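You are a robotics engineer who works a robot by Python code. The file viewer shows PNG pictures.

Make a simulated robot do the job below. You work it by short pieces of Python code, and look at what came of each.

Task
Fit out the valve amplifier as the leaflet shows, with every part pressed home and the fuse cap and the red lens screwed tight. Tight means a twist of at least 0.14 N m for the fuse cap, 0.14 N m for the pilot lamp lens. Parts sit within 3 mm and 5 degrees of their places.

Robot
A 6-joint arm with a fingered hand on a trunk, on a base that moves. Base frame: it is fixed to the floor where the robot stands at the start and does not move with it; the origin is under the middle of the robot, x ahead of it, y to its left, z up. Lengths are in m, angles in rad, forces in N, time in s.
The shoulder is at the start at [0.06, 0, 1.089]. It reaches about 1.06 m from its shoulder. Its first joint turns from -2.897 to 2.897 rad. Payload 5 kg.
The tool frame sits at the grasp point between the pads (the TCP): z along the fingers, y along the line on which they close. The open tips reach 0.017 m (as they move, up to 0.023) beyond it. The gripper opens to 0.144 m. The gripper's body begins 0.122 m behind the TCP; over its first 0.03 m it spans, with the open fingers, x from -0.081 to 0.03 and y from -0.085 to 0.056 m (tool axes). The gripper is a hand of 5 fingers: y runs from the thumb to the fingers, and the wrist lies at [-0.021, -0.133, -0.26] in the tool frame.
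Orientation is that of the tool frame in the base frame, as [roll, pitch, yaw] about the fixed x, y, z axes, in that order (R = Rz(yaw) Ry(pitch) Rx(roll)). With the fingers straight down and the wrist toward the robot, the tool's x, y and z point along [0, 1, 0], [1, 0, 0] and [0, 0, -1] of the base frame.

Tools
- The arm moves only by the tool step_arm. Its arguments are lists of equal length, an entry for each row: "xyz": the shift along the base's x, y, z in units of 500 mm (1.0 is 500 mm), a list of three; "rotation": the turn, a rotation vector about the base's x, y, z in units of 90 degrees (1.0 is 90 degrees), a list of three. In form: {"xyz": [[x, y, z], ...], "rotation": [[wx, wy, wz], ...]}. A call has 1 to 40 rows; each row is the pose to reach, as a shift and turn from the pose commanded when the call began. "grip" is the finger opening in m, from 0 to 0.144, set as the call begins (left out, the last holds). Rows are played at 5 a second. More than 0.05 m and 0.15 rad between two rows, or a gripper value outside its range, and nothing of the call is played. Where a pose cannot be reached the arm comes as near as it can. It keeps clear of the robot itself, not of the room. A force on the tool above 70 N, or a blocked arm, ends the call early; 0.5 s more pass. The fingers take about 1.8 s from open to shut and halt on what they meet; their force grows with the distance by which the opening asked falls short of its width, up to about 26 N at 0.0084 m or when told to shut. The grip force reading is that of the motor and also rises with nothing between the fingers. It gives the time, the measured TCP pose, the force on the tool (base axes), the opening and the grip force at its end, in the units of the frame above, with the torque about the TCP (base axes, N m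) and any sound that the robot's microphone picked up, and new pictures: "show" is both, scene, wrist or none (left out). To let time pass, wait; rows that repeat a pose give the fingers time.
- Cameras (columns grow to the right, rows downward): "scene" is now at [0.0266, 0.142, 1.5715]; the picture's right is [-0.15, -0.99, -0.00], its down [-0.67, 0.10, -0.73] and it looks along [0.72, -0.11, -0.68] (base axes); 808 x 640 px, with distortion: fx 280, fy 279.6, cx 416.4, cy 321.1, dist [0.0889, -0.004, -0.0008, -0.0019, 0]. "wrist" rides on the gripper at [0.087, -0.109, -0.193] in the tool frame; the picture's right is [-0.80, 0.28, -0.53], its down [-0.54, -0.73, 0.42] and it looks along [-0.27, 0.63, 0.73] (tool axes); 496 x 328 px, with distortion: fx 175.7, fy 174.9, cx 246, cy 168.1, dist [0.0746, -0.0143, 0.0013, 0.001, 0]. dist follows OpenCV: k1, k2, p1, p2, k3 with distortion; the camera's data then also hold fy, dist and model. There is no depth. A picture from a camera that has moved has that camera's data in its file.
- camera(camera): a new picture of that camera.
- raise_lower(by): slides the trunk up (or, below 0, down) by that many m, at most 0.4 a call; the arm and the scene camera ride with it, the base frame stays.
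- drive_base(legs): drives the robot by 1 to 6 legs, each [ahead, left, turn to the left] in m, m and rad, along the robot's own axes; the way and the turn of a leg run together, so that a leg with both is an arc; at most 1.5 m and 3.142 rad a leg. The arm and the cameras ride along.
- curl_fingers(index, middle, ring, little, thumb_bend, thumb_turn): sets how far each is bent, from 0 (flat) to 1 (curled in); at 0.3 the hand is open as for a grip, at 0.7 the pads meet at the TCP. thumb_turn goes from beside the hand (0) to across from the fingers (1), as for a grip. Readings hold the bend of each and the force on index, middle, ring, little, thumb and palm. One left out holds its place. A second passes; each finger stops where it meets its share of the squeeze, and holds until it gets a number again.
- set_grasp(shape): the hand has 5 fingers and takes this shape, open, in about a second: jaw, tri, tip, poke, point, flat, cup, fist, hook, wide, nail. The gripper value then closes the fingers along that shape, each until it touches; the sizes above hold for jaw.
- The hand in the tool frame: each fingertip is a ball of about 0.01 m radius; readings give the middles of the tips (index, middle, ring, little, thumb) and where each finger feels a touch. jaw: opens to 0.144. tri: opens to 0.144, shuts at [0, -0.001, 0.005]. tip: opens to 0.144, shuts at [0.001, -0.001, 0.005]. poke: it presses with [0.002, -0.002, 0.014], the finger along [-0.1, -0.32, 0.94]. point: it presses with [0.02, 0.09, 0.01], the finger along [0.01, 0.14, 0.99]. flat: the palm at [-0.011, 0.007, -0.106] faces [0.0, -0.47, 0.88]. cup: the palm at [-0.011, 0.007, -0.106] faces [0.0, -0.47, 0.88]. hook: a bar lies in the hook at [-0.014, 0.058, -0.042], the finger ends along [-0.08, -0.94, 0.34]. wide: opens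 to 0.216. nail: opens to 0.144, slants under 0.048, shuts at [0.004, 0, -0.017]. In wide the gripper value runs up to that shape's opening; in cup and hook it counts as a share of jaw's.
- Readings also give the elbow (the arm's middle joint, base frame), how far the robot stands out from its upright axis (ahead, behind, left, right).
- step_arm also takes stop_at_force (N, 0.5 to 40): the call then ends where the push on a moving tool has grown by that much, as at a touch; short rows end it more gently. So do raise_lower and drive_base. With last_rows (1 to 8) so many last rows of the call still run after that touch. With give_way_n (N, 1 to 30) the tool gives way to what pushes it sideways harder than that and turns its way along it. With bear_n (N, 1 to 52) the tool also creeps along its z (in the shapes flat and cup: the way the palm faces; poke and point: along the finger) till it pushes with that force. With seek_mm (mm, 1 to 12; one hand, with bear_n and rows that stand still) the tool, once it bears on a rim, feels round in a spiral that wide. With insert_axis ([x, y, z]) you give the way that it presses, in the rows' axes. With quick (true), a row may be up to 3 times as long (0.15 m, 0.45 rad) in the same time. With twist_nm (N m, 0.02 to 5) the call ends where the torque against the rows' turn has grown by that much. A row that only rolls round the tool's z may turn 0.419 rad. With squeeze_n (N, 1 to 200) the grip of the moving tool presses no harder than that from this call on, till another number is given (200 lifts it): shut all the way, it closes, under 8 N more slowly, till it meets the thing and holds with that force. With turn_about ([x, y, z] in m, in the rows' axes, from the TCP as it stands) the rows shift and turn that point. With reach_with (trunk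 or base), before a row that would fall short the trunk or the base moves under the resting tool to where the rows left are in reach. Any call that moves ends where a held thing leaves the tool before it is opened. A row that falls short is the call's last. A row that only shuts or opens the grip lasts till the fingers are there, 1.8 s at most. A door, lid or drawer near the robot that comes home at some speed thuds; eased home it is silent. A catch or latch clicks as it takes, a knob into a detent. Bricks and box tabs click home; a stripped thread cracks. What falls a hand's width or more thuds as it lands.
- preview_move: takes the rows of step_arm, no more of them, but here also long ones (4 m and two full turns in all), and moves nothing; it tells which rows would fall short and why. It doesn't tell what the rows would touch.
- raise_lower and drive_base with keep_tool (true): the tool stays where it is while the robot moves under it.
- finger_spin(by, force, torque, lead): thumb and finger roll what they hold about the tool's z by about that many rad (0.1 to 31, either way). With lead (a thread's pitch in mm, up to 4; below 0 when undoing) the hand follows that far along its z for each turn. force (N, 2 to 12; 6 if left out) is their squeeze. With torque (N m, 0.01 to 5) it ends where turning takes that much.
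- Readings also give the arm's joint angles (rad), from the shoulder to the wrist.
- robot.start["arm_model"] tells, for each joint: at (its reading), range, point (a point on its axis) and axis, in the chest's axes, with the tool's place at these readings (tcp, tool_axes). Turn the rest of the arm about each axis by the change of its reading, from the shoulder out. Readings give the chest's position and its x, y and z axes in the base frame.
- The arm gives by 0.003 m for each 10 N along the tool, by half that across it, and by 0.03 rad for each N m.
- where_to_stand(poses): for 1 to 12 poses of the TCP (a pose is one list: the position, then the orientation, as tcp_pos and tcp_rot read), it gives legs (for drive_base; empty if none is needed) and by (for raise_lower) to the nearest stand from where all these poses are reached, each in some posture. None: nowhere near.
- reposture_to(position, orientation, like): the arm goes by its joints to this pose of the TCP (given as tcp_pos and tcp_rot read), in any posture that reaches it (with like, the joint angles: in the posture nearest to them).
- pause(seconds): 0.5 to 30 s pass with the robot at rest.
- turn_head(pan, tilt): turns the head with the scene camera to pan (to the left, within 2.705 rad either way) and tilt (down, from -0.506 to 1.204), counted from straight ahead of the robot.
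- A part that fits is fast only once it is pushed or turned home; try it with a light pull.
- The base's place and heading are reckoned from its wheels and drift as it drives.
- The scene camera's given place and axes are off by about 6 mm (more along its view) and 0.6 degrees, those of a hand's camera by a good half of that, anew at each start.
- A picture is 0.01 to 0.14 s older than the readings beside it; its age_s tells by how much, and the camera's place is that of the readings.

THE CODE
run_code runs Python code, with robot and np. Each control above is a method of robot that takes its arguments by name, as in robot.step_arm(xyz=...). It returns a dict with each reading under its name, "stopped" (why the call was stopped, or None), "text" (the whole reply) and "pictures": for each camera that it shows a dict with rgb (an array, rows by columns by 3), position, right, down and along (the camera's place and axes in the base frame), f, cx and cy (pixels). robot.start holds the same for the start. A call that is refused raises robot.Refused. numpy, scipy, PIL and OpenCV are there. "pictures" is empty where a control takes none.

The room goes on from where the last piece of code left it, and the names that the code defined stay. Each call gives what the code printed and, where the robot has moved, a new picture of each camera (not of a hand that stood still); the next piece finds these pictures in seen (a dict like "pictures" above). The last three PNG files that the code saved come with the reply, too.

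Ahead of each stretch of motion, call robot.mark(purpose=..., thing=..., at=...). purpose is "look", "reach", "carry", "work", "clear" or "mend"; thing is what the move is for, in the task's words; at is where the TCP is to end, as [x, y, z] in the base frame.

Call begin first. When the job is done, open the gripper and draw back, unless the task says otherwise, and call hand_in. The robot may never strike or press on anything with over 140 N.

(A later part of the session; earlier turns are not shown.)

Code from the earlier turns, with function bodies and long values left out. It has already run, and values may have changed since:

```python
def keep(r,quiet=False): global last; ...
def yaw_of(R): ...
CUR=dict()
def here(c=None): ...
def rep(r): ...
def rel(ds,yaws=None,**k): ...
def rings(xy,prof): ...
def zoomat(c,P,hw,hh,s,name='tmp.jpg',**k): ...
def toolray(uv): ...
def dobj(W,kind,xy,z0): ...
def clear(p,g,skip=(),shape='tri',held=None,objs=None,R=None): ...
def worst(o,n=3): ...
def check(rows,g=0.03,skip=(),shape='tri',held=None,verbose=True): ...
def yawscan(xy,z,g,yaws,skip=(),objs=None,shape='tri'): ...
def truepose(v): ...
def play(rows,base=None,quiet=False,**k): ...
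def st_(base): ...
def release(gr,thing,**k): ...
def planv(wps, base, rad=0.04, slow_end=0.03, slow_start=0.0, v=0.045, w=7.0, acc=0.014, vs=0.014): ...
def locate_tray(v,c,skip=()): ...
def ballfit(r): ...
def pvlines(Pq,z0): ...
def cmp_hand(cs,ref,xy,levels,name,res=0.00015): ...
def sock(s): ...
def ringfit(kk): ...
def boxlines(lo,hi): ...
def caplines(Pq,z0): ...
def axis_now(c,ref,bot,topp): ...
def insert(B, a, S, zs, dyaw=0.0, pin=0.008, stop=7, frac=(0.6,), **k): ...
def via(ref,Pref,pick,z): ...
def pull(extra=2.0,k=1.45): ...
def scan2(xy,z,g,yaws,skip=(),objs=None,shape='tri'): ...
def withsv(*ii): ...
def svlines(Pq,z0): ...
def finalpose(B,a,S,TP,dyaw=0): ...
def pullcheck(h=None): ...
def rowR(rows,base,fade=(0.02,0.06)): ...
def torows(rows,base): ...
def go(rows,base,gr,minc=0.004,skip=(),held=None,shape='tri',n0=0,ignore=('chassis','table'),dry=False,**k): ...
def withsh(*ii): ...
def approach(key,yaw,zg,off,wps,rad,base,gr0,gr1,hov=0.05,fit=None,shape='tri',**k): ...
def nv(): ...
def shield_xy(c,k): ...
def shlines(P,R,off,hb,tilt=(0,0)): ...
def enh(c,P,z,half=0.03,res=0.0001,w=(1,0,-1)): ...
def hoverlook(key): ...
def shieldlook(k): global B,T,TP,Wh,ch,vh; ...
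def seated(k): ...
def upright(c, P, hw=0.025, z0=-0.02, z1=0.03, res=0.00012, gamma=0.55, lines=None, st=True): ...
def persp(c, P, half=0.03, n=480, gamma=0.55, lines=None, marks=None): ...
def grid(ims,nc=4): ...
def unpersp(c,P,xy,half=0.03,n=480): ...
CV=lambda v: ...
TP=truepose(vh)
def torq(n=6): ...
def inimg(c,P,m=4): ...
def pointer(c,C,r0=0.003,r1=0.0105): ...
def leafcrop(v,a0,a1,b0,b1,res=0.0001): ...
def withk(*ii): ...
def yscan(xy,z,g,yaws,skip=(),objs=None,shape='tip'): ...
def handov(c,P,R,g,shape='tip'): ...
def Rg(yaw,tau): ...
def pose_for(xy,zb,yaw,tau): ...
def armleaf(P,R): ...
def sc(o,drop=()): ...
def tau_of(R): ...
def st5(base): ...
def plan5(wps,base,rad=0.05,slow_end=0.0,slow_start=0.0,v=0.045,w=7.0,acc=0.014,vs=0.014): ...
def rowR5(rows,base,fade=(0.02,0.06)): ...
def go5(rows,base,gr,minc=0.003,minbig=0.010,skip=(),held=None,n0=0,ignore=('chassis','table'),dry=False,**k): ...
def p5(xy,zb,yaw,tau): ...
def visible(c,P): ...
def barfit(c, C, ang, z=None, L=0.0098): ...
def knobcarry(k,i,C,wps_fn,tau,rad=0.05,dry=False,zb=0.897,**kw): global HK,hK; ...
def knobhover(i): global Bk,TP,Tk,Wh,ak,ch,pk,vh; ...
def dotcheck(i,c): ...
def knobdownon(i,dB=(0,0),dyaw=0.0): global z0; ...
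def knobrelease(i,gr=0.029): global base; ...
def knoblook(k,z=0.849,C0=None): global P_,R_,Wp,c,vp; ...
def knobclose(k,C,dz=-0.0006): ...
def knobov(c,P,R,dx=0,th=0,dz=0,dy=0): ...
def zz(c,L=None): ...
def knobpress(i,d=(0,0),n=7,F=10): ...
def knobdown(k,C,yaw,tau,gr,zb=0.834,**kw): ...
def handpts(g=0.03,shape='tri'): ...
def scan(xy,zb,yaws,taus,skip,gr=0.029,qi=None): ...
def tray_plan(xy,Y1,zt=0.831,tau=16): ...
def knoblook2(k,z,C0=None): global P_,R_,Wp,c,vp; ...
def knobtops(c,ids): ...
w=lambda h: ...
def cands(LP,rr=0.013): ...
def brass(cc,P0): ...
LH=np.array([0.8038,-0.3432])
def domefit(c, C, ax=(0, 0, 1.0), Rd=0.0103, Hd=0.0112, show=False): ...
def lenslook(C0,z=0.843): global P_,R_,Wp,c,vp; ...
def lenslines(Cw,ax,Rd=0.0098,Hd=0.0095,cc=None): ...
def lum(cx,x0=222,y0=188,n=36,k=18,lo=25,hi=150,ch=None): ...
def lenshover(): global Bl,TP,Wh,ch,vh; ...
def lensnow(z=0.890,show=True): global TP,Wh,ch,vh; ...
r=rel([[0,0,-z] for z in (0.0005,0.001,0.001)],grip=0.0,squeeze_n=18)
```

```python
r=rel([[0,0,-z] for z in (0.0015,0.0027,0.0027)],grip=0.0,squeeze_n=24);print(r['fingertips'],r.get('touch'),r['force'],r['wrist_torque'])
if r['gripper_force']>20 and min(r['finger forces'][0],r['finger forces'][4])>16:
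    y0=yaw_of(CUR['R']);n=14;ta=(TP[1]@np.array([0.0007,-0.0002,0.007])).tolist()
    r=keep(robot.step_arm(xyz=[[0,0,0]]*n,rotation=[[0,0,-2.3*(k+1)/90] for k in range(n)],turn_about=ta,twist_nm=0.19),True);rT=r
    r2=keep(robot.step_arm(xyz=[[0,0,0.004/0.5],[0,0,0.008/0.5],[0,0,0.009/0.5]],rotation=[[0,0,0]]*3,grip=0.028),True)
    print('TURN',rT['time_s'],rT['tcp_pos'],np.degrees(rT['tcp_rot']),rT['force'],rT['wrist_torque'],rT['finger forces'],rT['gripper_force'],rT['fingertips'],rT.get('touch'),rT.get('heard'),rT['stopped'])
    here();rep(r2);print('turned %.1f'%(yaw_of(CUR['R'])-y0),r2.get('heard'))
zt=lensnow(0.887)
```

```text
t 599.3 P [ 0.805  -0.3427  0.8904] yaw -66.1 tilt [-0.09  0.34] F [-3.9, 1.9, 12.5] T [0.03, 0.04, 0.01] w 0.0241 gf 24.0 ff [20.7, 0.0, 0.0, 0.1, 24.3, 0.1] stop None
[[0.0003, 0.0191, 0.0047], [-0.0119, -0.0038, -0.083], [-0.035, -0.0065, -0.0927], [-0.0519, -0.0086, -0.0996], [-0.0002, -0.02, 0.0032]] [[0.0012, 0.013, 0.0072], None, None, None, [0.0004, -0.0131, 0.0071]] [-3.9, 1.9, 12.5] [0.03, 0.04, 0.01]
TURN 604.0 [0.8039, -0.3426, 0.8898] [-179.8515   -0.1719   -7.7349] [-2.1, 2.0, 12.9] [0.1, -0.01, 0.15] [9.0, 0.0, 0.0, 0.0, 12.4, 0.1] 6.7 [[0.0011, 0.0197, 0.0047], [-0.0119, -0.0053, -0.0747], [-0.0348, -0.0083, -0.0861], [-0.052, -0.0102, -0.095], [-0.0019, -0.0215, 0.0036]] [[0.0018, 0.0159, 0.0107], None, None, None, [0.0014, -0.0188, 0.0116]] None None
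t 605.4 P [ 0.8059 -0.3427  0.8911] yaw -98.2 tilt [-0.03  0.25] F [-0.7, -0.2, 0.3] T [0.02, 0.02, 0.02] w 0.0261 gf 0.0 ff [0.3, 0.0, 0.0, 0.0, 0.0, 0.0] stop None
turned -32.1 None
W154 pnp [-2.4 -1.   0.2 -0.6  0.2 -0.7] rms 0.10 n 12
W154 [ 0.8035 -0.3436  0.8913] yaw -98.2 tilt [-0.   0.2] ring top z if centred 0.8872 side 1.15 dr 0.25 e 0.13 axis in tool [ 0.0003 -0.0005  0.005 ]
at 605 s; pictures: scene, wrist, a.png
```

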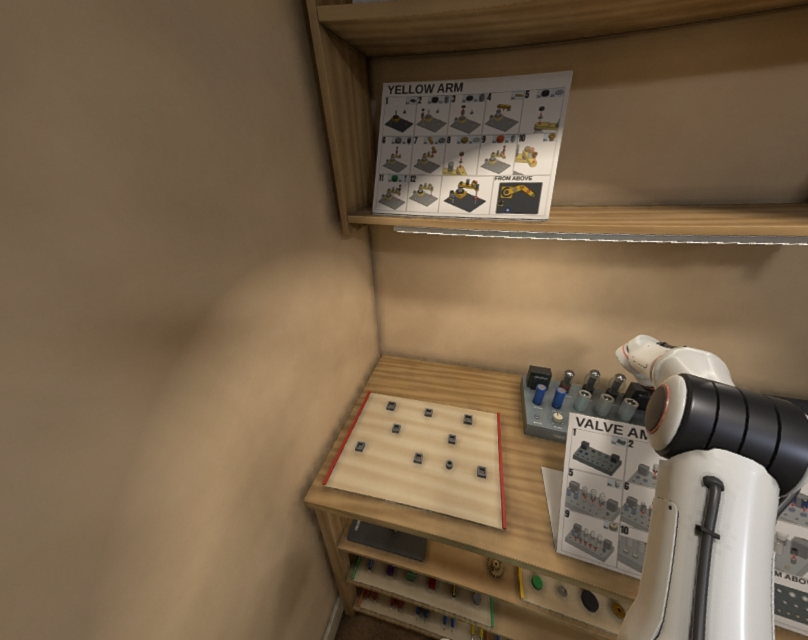

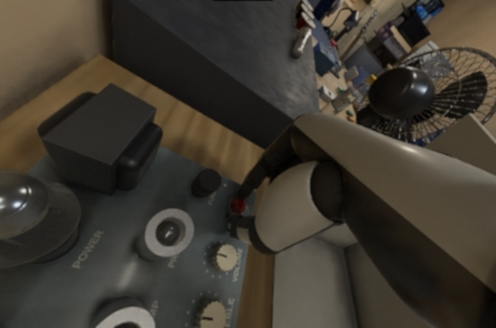

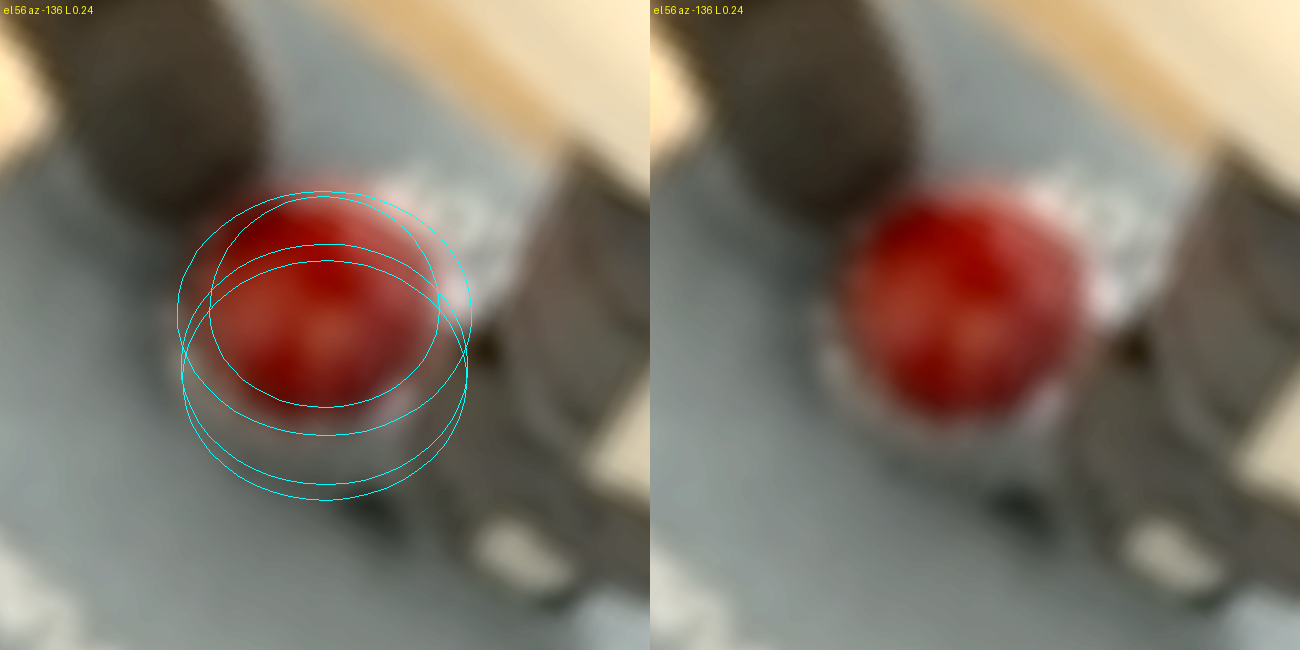

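```python
def show(tag,r):
    print(tag,r['time_s'],'z',r['tcp_pos'][2],'yaw %.1f'%(np.degrees(r['tcp_rot'][2])-90),'F',r['force'],'T',r['wrist_torque'],'w',r['width'],'gf',r['gripper_force'],'ff',r['finger forces'][0],r['finger forces'][4],'bend',r['bend'][0],r['bend'][4],'\n    tips',r['fingertips'][0],r['fingertips'][4],'touch',(r.get('touch') or [None]*5)[0],(r.get('touch') or [None]*5)[4],r.get('heard'),r['stopped'])
def mv(zs,yaws=None,**k):
    n=len(zs);return keep(robot.step_arm(xyz=[[0,0,z/0.5] for z in zs],rotation=[[0,0,(yaws[i] if yaws else 0)/90] for i in range(n)],**k),True)
print('end of the last turn: width',rT['width'],rT['bend'])
robot.mark(purpose='work',thing='red lens',at=[0.8032,-0.3435,0.8898])
r=mv([-0.002,-0.0035]);show('down',r)
r=mv([-0.001,-0.002,-0.002],grip=0.0,squeeze_n=7.5);show('close',r)
r=mv([-0.0015,-0.003,-0.003],grip=0.0,squeeze_n=18);show('firm',r)
here();zt=lensnow(0.887)
```

```text
end of the last turn: width 0.0233 [0.64, 0.97, 0.98, 0.99, 0.64, 1.0]
down 606.2 z 0.8914 yaw -98.3 F [-0.7, -0.3, 3.7] T [-0.01, -0.01, 0.02] w 0.0269 gf 0.1 ff 2.6 1.4 bend 0.63 0.63 
    tips [0.0011, 0.0217, 0.0047] [-0.0024, -0.0231, 0.0043] touch [0.0041, 0.0217, 0.0148] [0.003, -0.0281, 0.0178] None None
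close 607.3 z 0.8908 yaw -98.3 F [-1.0, 2.4, 7.9] T [0.04, 0.0, 0.01] w 0.0266 gf 7.2 ff 6.3 8.6 bend 0.63 0.64 
    tips [0.0011, 0.0217, 0.0047] [-0.0008, -0.02, 0.0042] touch [0.0031, 0.0196, 0.0122] [0.0011, -0.0165, 0.0114] None None
firm 608.0 z 0.8905 yaw -98.2 F [-2.2, 5.4, 11.7] T [0.11, -0.05, -0.08] w 0.0262 gf 17.8 ff 14.7 20.5 bend 0.64 0.64 
    tips [0.0005, 0.0214, 0.0038] [-0.001, -0.0191, 0.0037] touch [0.0007, 0.0152, 0.0083] [0.0008, -0.0141, 0.0086] None None
W155 pnp [-1.3 -1.7  0.1 -0.6  0.4 -0.1] rms 0.14 n 13
W155 [ 0.8038 -0.3424  0.8887] yaw -98.2 tilt [0.2 0.4] ring top z if centred 0.8878 side 0.98 dr 0.11 e 0.13 axis in tool [0.0001 0.0008 0.005 ]
at 608 s; pictures: scene, wrist, a.png
```

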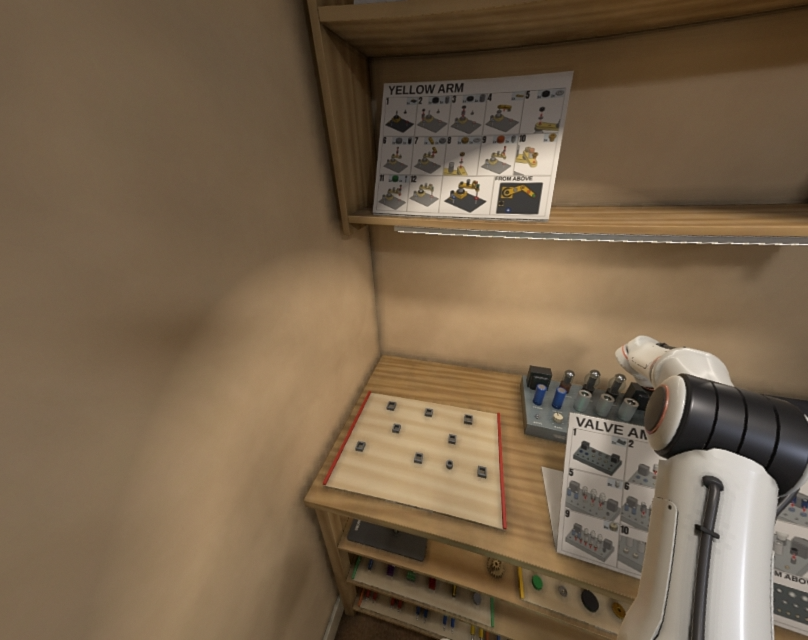

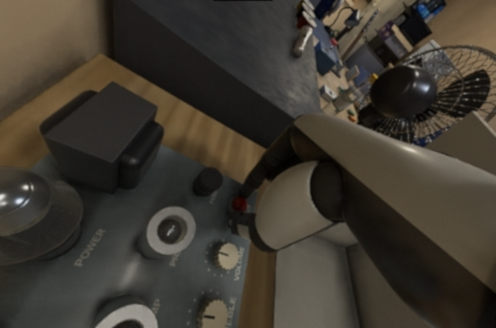

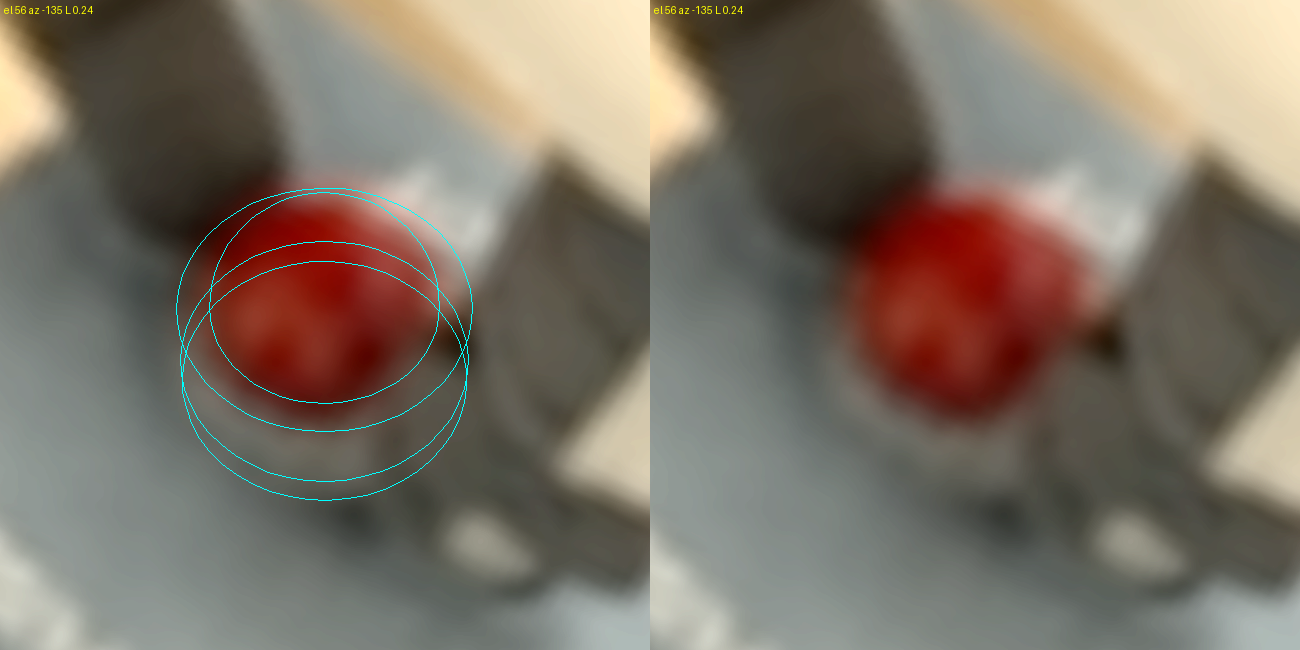

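```python
r=rel([[0.0003,-0.0008,0.001],[0.0005,-0.0015,0.002],[0.0005,-0.0015,0.002]],grip=0.0,squeeze_n=200);show('full',r)
r=keep(robot.pause(seconds=0.5),True);show('hold',r)
```

```text
t 609.1 P [ 0.8056 -0.342   0.8897] yaw -98.3 tilt [0.09 0.27] F [-3.1, 5.2, 9.8] T [0.06, 0.01, -0.03] w 0.0238 gf 19.9 ff [16.3, 0.1, 0.0, 0.0, 22.7, 0.0] stop None
full 609.1 z 0.8908 yaw -98.3 F [-3.1, 5.2, 9.8] T [0.06, 0.01, -0.03] w 0.0238 gf 19.9 ff 16.3 22.7 bend 0.64 0.65 
    tips [0.0004, 0.0198, 0.005] [-0.0014, -0.0202, 0.0042] touch [0.0009, 0.0136, 0.0063] [0.0002, -0.0122, 0.007] None None
hold 609.6 z 0.8907 yaw -98.4 F [-3.2, 5.6, 10.1] T [0.06, 0.0, -0.05] w 0.0241 gf 19.0 ff 15.1 22.2 bend 0.64 0.65 
    tips [0.0014, 0.0195, 0.0038] [-0.0022, -0.0187, 0.0048] touch [0.0012, 0.0143, 0.0072] [-0.0008, -0.0126, 0.0071] None None
at 610 s; pictures: scene, wrist
```

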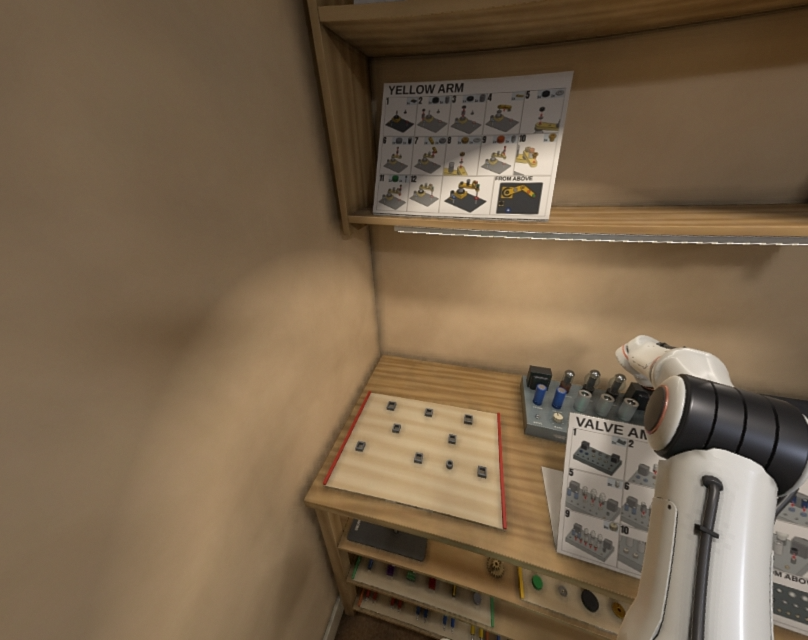

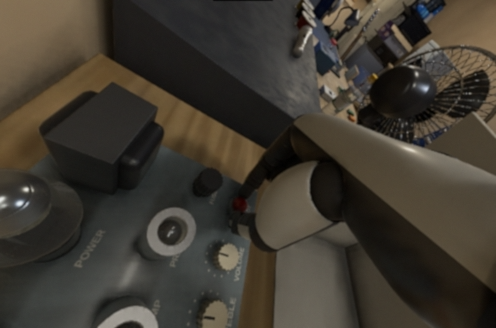

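```python
ta=(CUR['R']@np.array([0.0002,0.0005,0.007])).tolist()
r=mv([0]*6,[-3.3*(k+1) for k in range(6)],turn_about=ta,twist_nm=0.23);show('turn',r);rT=r
r=keep(robot.pause(seconds=0.5),True);show('hold',r)
r=mv([0.003,0.007,0.0085],grip=0.028);show('open',r)
here();zt=lensnow(0.887)
```

```text
turn 611.2 z 0.8907 yaw -117.7 F [-1.0, 3.3, 9.1] T [0.04, 0.0, 0.16] w 0.0239 gf 5.8 ff 10.5 16.0 bend 0.64 0.65 
    tips [0.0004, 0.021, 0.0042] [-0.0036, -0.0193, 0.0031] touch [0.0016, 0.0138, 0.0067] [-0.0025, -0.0129, 0.0088] None None
hold 611.7 z 0.8908 yaw -117.7 F [-3.8, 4.5, 10.5] T [0.01, 0.01, 0.07] w 0.0245 gf 5.5 ff 7.3 9.7 bend 0.63 0.65 
    tips [0.0015, 0.0228, 0.005] [-0.004, -0.0187, 0.0043] touch [0.0034, 0.0181, 0.0118] [-0.0012, -0.0136, 0.0083] None None
open 612.8 z 0.8932 yaw -118.0 F [-0.1, 1.0, -0.3] T [0.06, 0.01, 0.04] w 0.0248 gf 0.1 ff 0.1 1.1 bend 0.64 0.64 
    tips [0.0011, 0.0214, 0.0049] [-0.0042, -0.0221, 0.0044] touch None [-0.0024, -0.0145, 0.0105] None None
W156 pnp [-0.9 -0.3 -0.4 -0.4  0.3 -0.2] rms 0.13 n 12
W156 [ 0.8034 -0.3449  0.8921] yaw -118.0 tilt [-0.   0.1] ring top z if centred 0.8872 side 1.22 dr -0.08 e 0.12 axis in tool [-0.0004 -0.0017  0.005 ]
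at 613 s; pictures: scene, wrist, a.png
```

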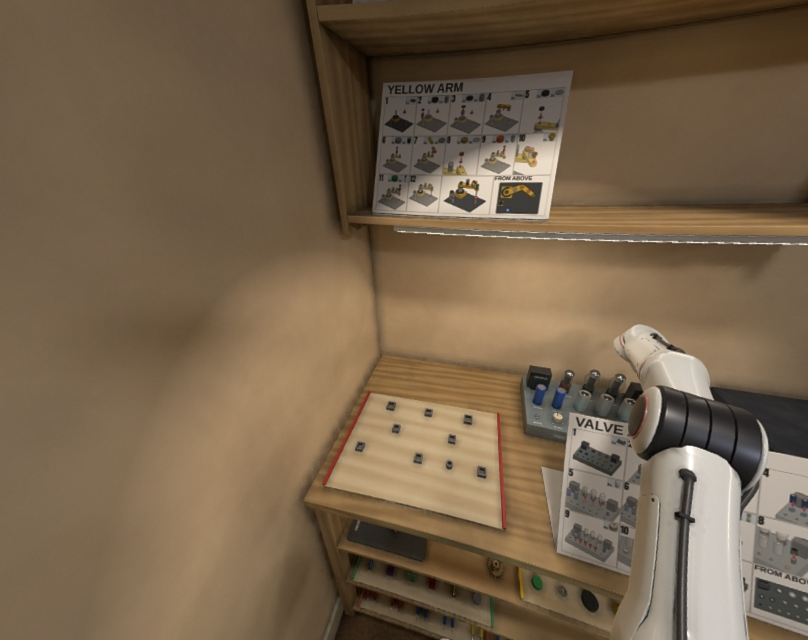

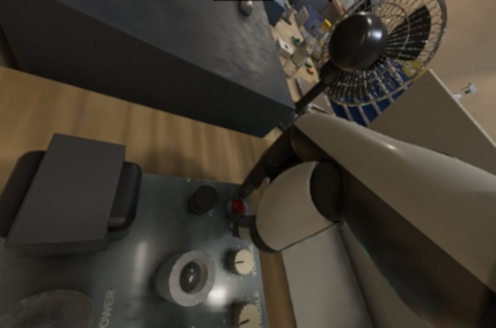

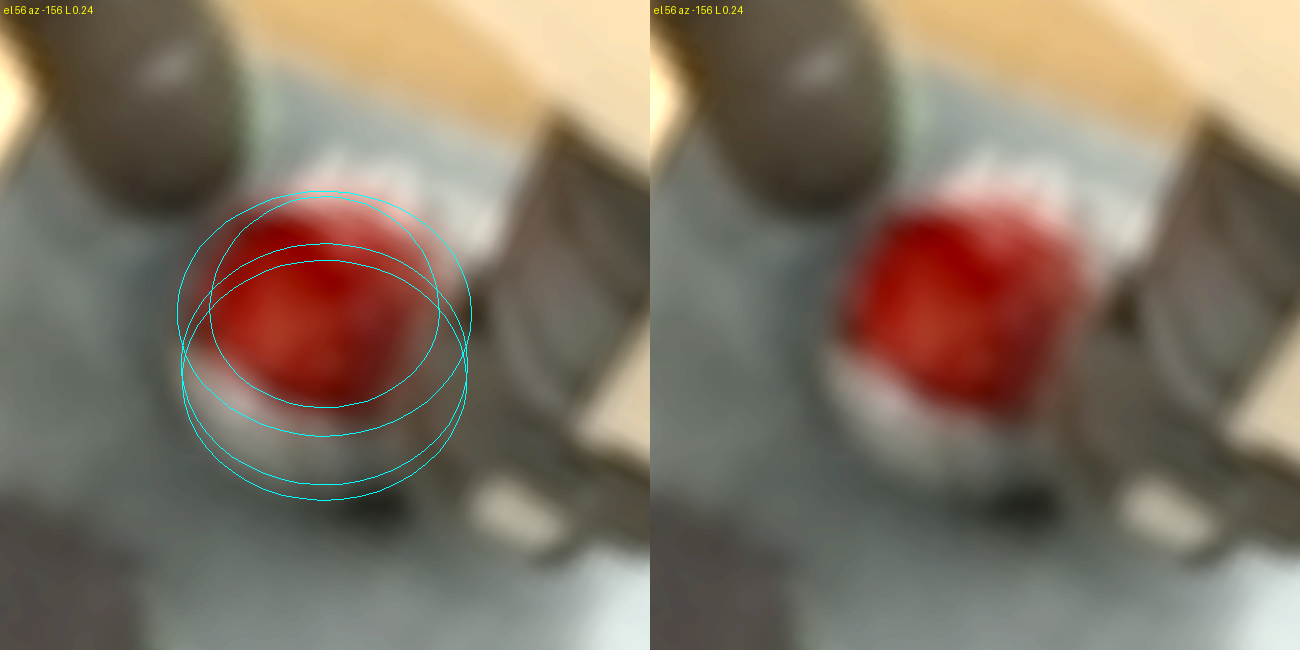

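```python
P,R=TP;YN=-72;Rn=Rg(YN,0);Pn=np.r_[LH,0.8916]-Rn@np.array([0.0006,0.0003,0]);Pn[2]=0.8916
s0=st5((P,R));gt=np.r_[Pn,YN,0];ss=[0.0,0.06,0.2,0.37,0.54,0.71,0.86,0.96,1.0]
rows=np.array([s0+(gt-s0)*s+[0,0,0.0015*np.sin(np.pi*s),0,0] for s in ss])
robot.mark(purpose='mend',thing='red lens',at=Pn.tolist())
r=go5(rows,(P,R),0.030,skip=('lh',),grip=0.030,minc=0.002);show('back',r)
zt=lensnow(0.887)
```

```text
rows 9 ikerr 0.0000 [('K5', 6, 4), ('fh', 25, 0), ('S3', 25, 0), ('leaf_arm', 43, 8), ('K4', 48, 5)] big [('leaf', 51), ('leaf_arm', 43)] min|q6| 0.83 dq [0.02 0.06 0.   0.1  0.02 0.15 0.05] qend [ 0.37  0.66  0.    1.49 -1.01  0.83  1.21]
t 615.3 P [ 0.8043 -0.3408  0.8935] yaw -72.3 tilt [-0.19  0.35] F [0.4, 0.5, -0.3] T [0.02, -0.02, 0.0] w 0.0324 gf 0.1 ff [0.0, 0.0, 0.1, 0.1, 0.0, 0.0] stop None
   aim [  0.8031  -0.3431   0.8916 -72.       0.    ] err [1.2 2.3 1.9]
back 615.3 z 0.8934 yaw -72.4 F [0.4, 0.5, -0.3] T [0.02, -0.02, 0.0] w 0.0324 gf 0.1 ff 0.0 0.0 bend 0.61 0.61 
    tips [0.0009, 0.0246, 0.005] [0.0, -0.0257, 0.0034] touch None None None None
W157 pnp [-0.6 -1.5 -0.6 -0.2  0.1 -1. ] rms 0.14 n 18
W157 [ 0.8037 -0.3422  0.8929] yaw -72.4 tilt [-0.2  0.3] ring top z if centred 0.8874 side 0.35 dr 0.31 e 0.13 axis in tool [-0.0002  0.001   0.005 ]
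at 615 s; pictures: scene, wrist, a.png
```

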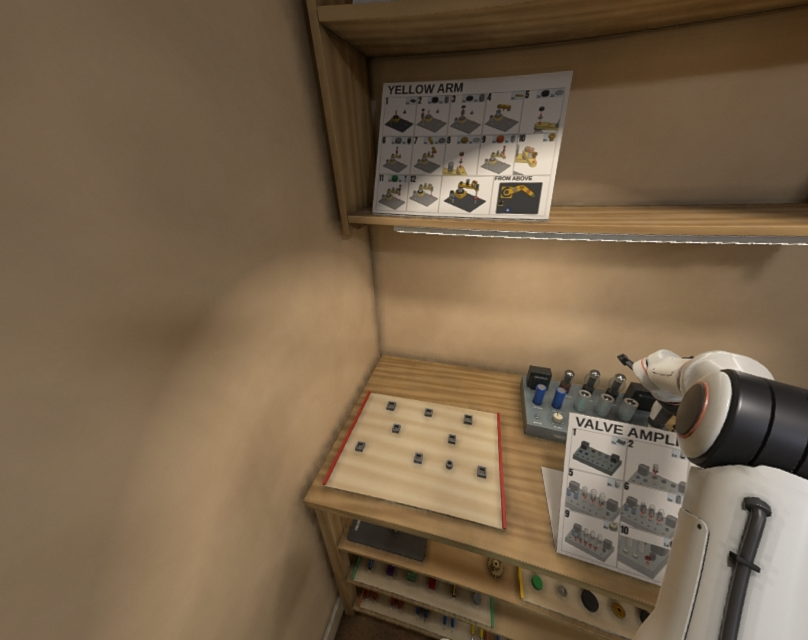

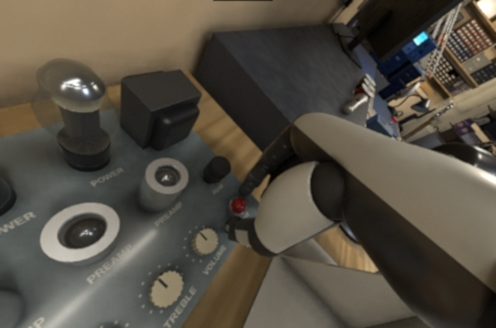

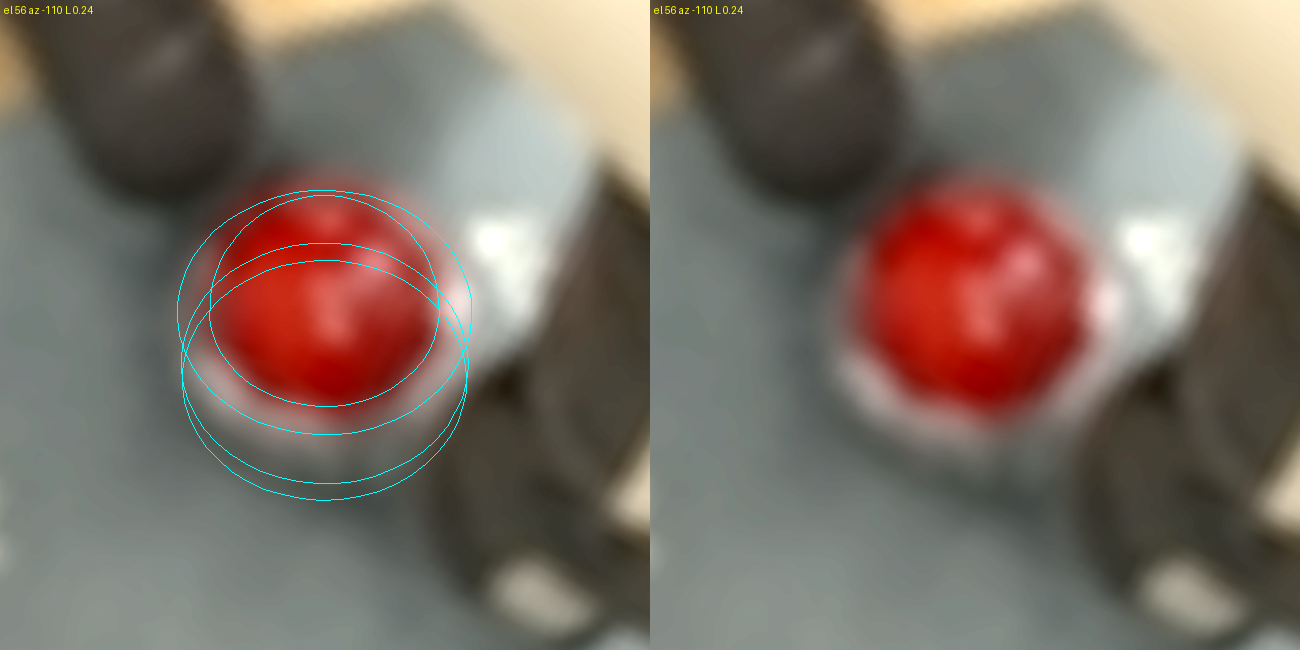

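```python
def mvt(ds,yaws=None,**k):
    # ds: shifts in tool axes (z along the fingers)
    n=len(ds);return keep(robot.step_arm(xyz=[(CUR['R']@np.array(d)*0.001/0.5).tolist() for d in ds],rotation=[[0,0,(yaws[i] if yaws else 0)/90] for i in range(n)],**k),True)
robot.mark(purpose='work',thing='red lens',at=[0.8033,-0.342,0.8898])
r=mvt([[-0.4,0,2],[-0.5,0,3.2]]);show('down',r)
r=mvt([[0,-0.3,1],[0,-0.6,2.2],[0,-0.8,3],[0,-0.8,3]],grip=0.0,squeeze_n=7.5);show('close',r)
r=mvt([[0,-0.3,1],[0,-0.6,2],[0,-0.6,2]],grip=0.0,squeeze_n=17);show('firm',r)
r=mvt([[0,-0.3,1.2],[0,-0.6,2.4],[0,-0.6,2.4]],grip=0.0,squeeze_n=24);show('firm',r)
print('force in tool axes',CUR['R'].T@np.array(r['force']))
```

```text
down 616.0 z 0.8904 yaw -72.4 F [-0.2, -0.5, -0.1] T [0.02, 0.0, 0.03] w 0.0324 gf 0.1 ff 0.3 0.1 bend 0.61 0.61 
    tips [0.0009, 0.0246, 0.005] [0.0, -0.0257, 0.0034] touch [0.0049, 0.0273, 0.0177] None None None
close 617.2 z 0.8914 yaw -72.6 F [-0.7, -2.2, 6.1] T [-0.15, -0.06, -0.04] w 0.0191 gf 7.8 ff 7.5 2.2 bend 0.62 0.64 
    tips [0.0013, 0.0208, 0.0056] [0.0001, -0.0216, 0.0039] touch [0.0043, 0.021, 0.0162] [0.0005, -0.0138, 0.0079] None None
firm 618.3 z 0.8907 yaw -72.4 F [-0.6, -2.3, 8.5] T [-0.06, -0.04, -0.06] w 0.0212 gf 17.1 ff 18.4 15.1 bend 0.64 0.65 
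    tips [0.0017, 0.0198, 0.0044] [-0.0005, -0.0198, 0.004] touch [0.001, 0.0147, 0.0093] [0.0006, -0.0119, 0.0067] None None
firm 619.4 z 0.8904 yaw -72.6 F [-2.1, -2.6, 13.9] T [-0.11, -0.06, 0.0] w 0.0225 gf 10.9 ff 22.1 11.7 bend 0.64 0.65 
    tips [0.0005, 0.0209, 0.0049] [-0.0005, -0.0198, 0.004] touch [0.0017, 0.0175, 0.01] [0.0002, -0.0123, 0.0073] None None
force in tool axes [ -2.8079   1.7463 -13.9085]
at 619 s; pictures: scene, wrist
```

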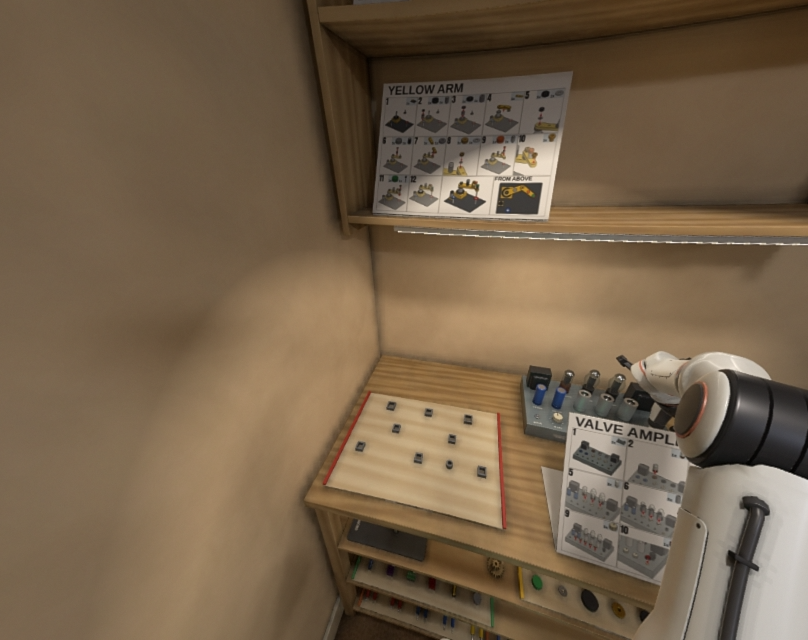

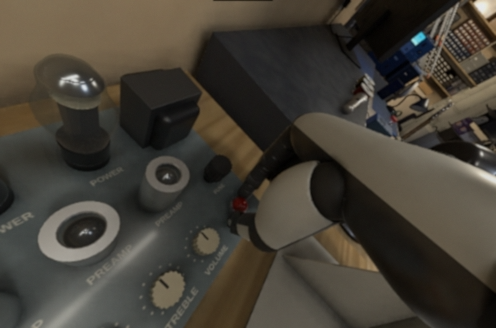

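```python
r=mvt([[0,0.7,-3],[0,1.5,-7],[0,2,-9.5],[0,2,-9.5]],grip=0.030);show('open',r)
r=keep(robot.curl_fingers(index=0.61,thumb_bend=0.61),True);show('curl',r);print(r['bend'],r['fingertips'])
here();zt=lensnow(0.887)
```

```text
open 620.7 z 0.8931 yaw -72.5 F [-0.7, -0.4, -0.4] T [0.04, -0.01, -0.04] w 0.0308 gf 0.2 ff 0.0 0.0 bend 0.61 0.62 
    tips [0.001, 0.0253, 0.0051] [-0.0004, -0.0256, 0.004] touch None None None None
curl 621.6 z 0.8929 yaw -72.5 F [0.6, -0.3, -0.3] T [0.02, 0.01, 0.0] w 0.0391 gf 0.0 ff 0.0 0.1 bend 0.61 0.62 
    tips [0.0077, 0.0264, 0.0064] [0.0006, -0.0278, 0.0054] touch None None None None
[0.61, 0.94, 0.96, 0.99, 0.62, 1.0] [[0.0077, 0.0264, 0.0064], [-0.0111, -0.0055, -0.0686], [-0.0356, -0.0099, -0.0801], [-0.0539, -0.0095, -0.0923], [0.0006, -0.0278, 0.0054]]
W158 pnp [-0.5 -2.  -0.6  0.1  0.1 -1.5] rms 0.16 n 18
W158 [ 0.803  -0.342   0.8918] yaw -72.5 tilt [-0.1  0.3] ring top z if centred 0.8874 side 0.32 dr 0.29 e 0.10 axis in tool [0.0004 0.0014 0.005 ]
at 622 s; pictures: scene, wrist, a.png
```

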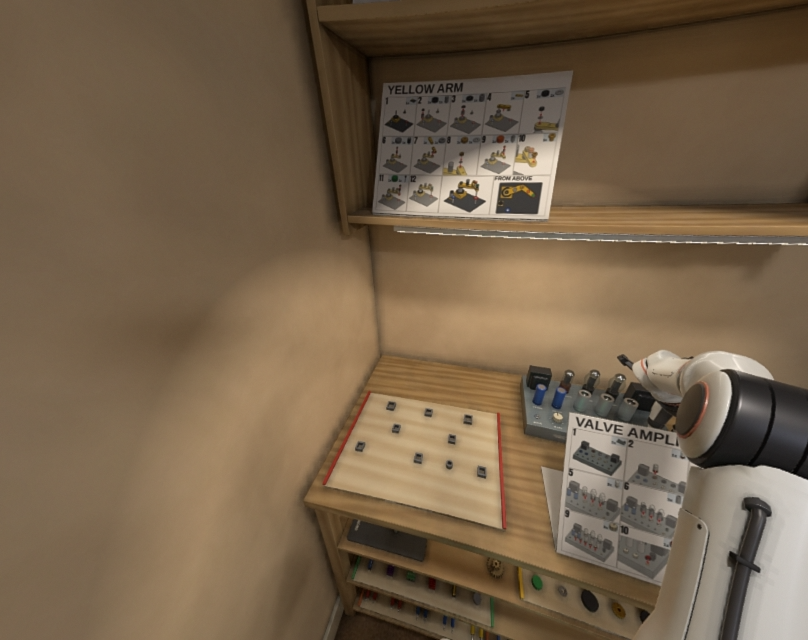

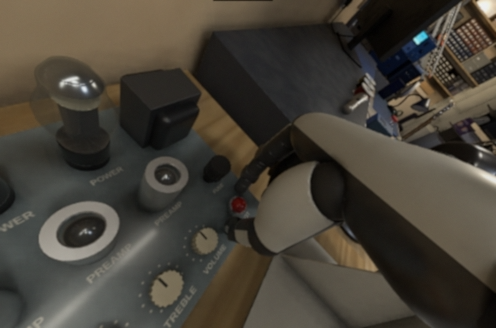

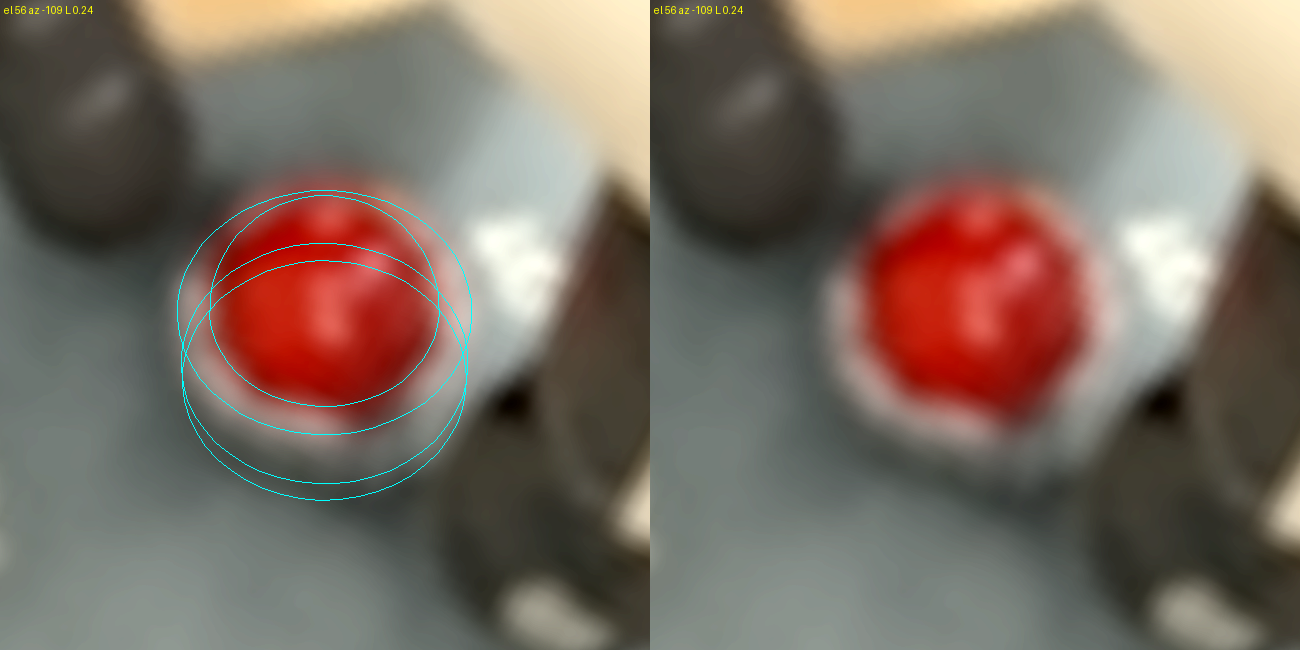

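```python
r=keep(robot.curl_fingers(thumb_turn=0.92),True);show('curl',r);print(r['bend'],r['fingertips'])
```

```text
curl 622.5 z 0.8929 yaw -72.5 F [0.6, 0.3, 0.0] T [-0.01, -0.02, -0.01] w 0.0403 gf 0.0 ff 0.1 0.0 bend 0.61 0.61 
    tips [0.0087, 0.0264, 0.0067] [0.0151, -0.0292, 0.0057] touch None None None None
[0.61, 0.94, 0.96, 0.99, 0.61, 0.95] [[0.0087, 0.0264, 0.0067], [-0.0111, -0.0055, -0.0686], [-0.0356, -0.0099, -0.0801], [-0.0539, -0.0095, -0.0923], [0.0151, -0.0292, 0.0057]]
at 623 s; pictures: scene, wrist
```

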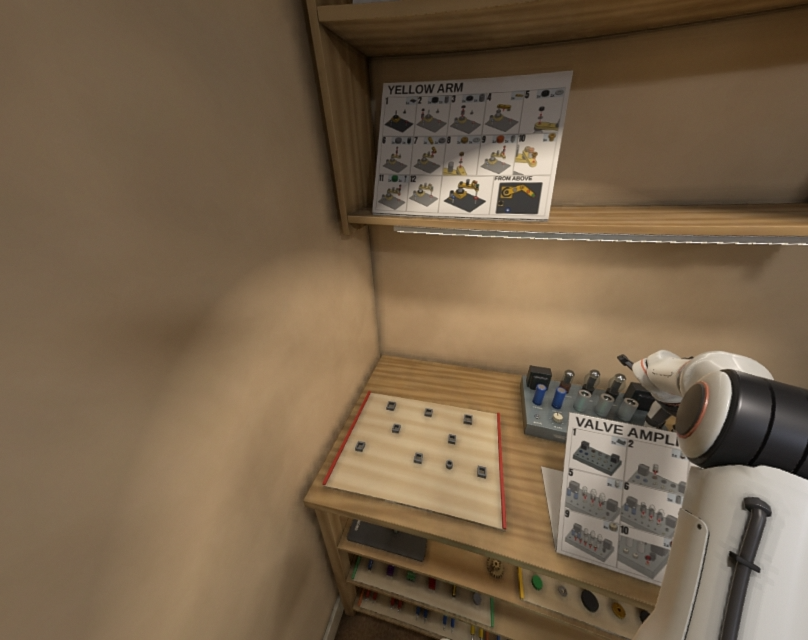

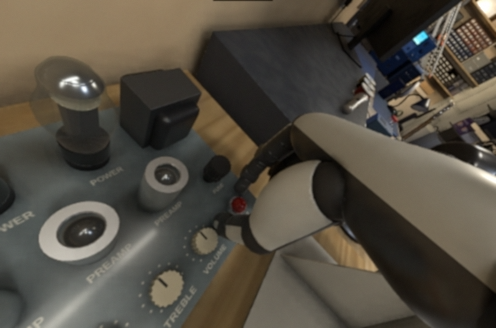

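```python
r=mvt([[-4,0.5,0],[-8.5,1.2,0],[-10.8,1.5,0.2]],squeeze_n=7.5);show('shift',r)
here();zt=lensnow(0.887)
```

```text
shift 623.7 z 0.8933 yaw -72.5 F [0.0, -0.2, 0.4] T [-0.02, 0.0, 0.01] w 0.0404 gf 0.2 ff 0.0 0.0 bend 0.61 0.61 
    tips [0.0087, 0.0264, 0.0067] [0.0151, -0.0292, 0.0057] touch None None None None
W159 pnp [-0.6 -0.9 -1.1 -0.7 -0.1 -1.7] rms 0.29 n 19
W159 [ 0.7933 -0.3467  0.8917] yaw -72.4 tilt [-0.1  0.2] ring top z if centred 0.8876 side 0.33 dr 0.50 e 0.11 axis in tool [ 0.011  -0.0001  0.005 ]
at 624 s; pictures: scene, wrist, a.png
```

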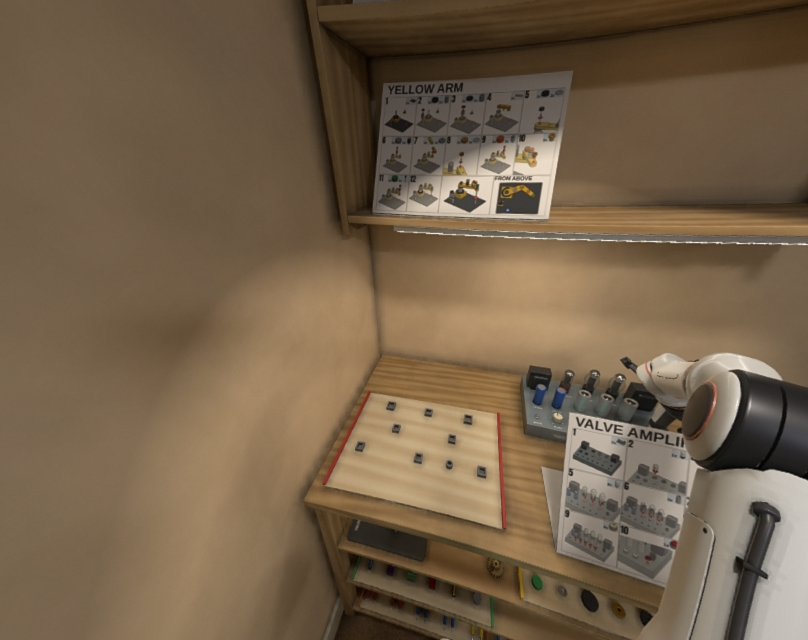

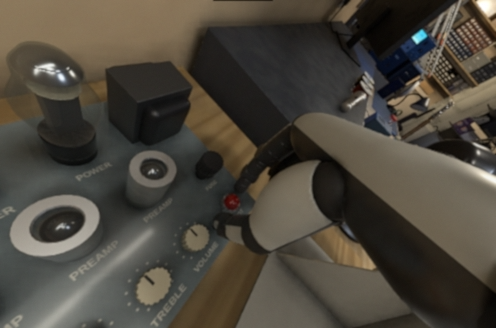

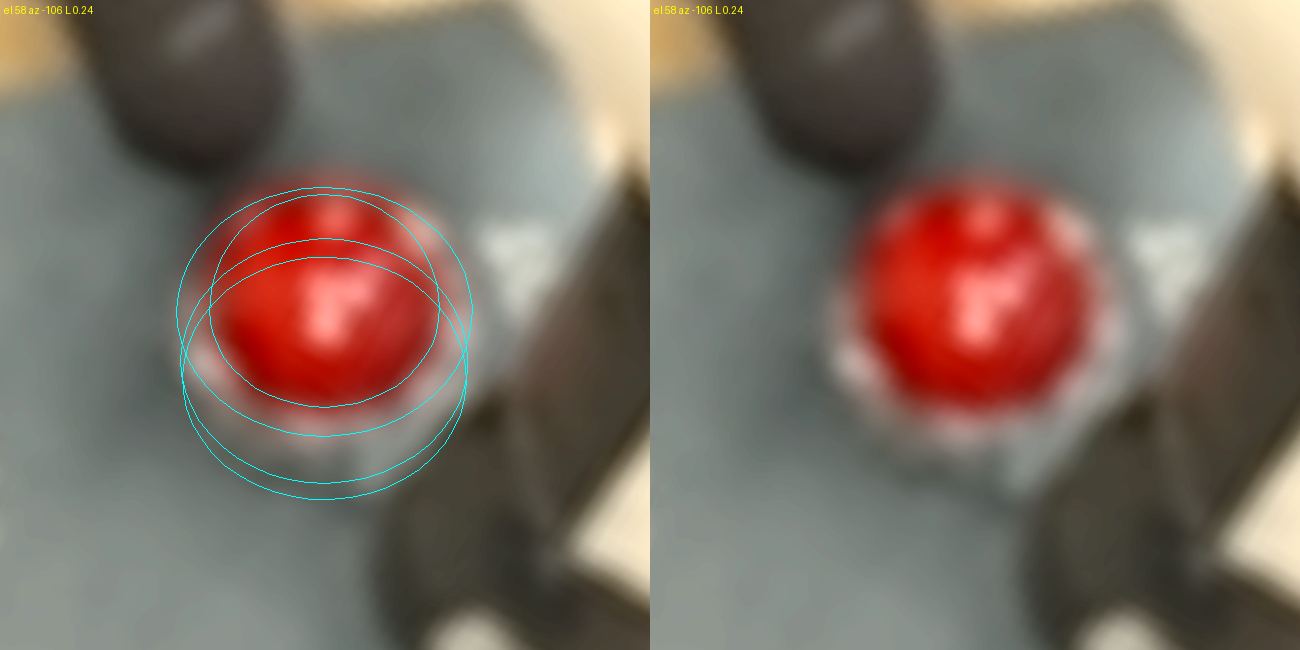

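```python
r=keep(robot.curl_fingers(index=0.70,thumb_bend=0.70),True);show('curl',r);print(r['bend'])
here();zt=lensnow(0.887)
```

```text
curl 624.9 z 0.8926 yaw -72.4 F [-2.5, 2.1, 0.7] T [0.01, 0.01, 0.05] w 0.0274 gf 3.0 ff 1.6 4.5 bend 0.63 0.67 
    tips [0.0104, 0.0214, 0.0061] [0.0152, -0.0204, 0.0058] touch [0.0109, 0.0144, 0.0081] [0.0141, -0.012, 0.009] None None
[0.63, 0.94, 0.96, 0.99, 0.67, 0.95]
W160 pnp [-1.2 -0.6 -0.1 -0.5 -0.  -2. ] rms 0.21 n 19
W160 [ 0.7927 -0.3462  0.8916] yaw -72.4 tilt [-0.   0.3] ring top z if centred 0.8876 side 0.54 dr 0.21 e 0.16 axis in tool [0.0115 0.0005 0.005 ]
at 625 s; pictures: scene, wrist, a.png
```

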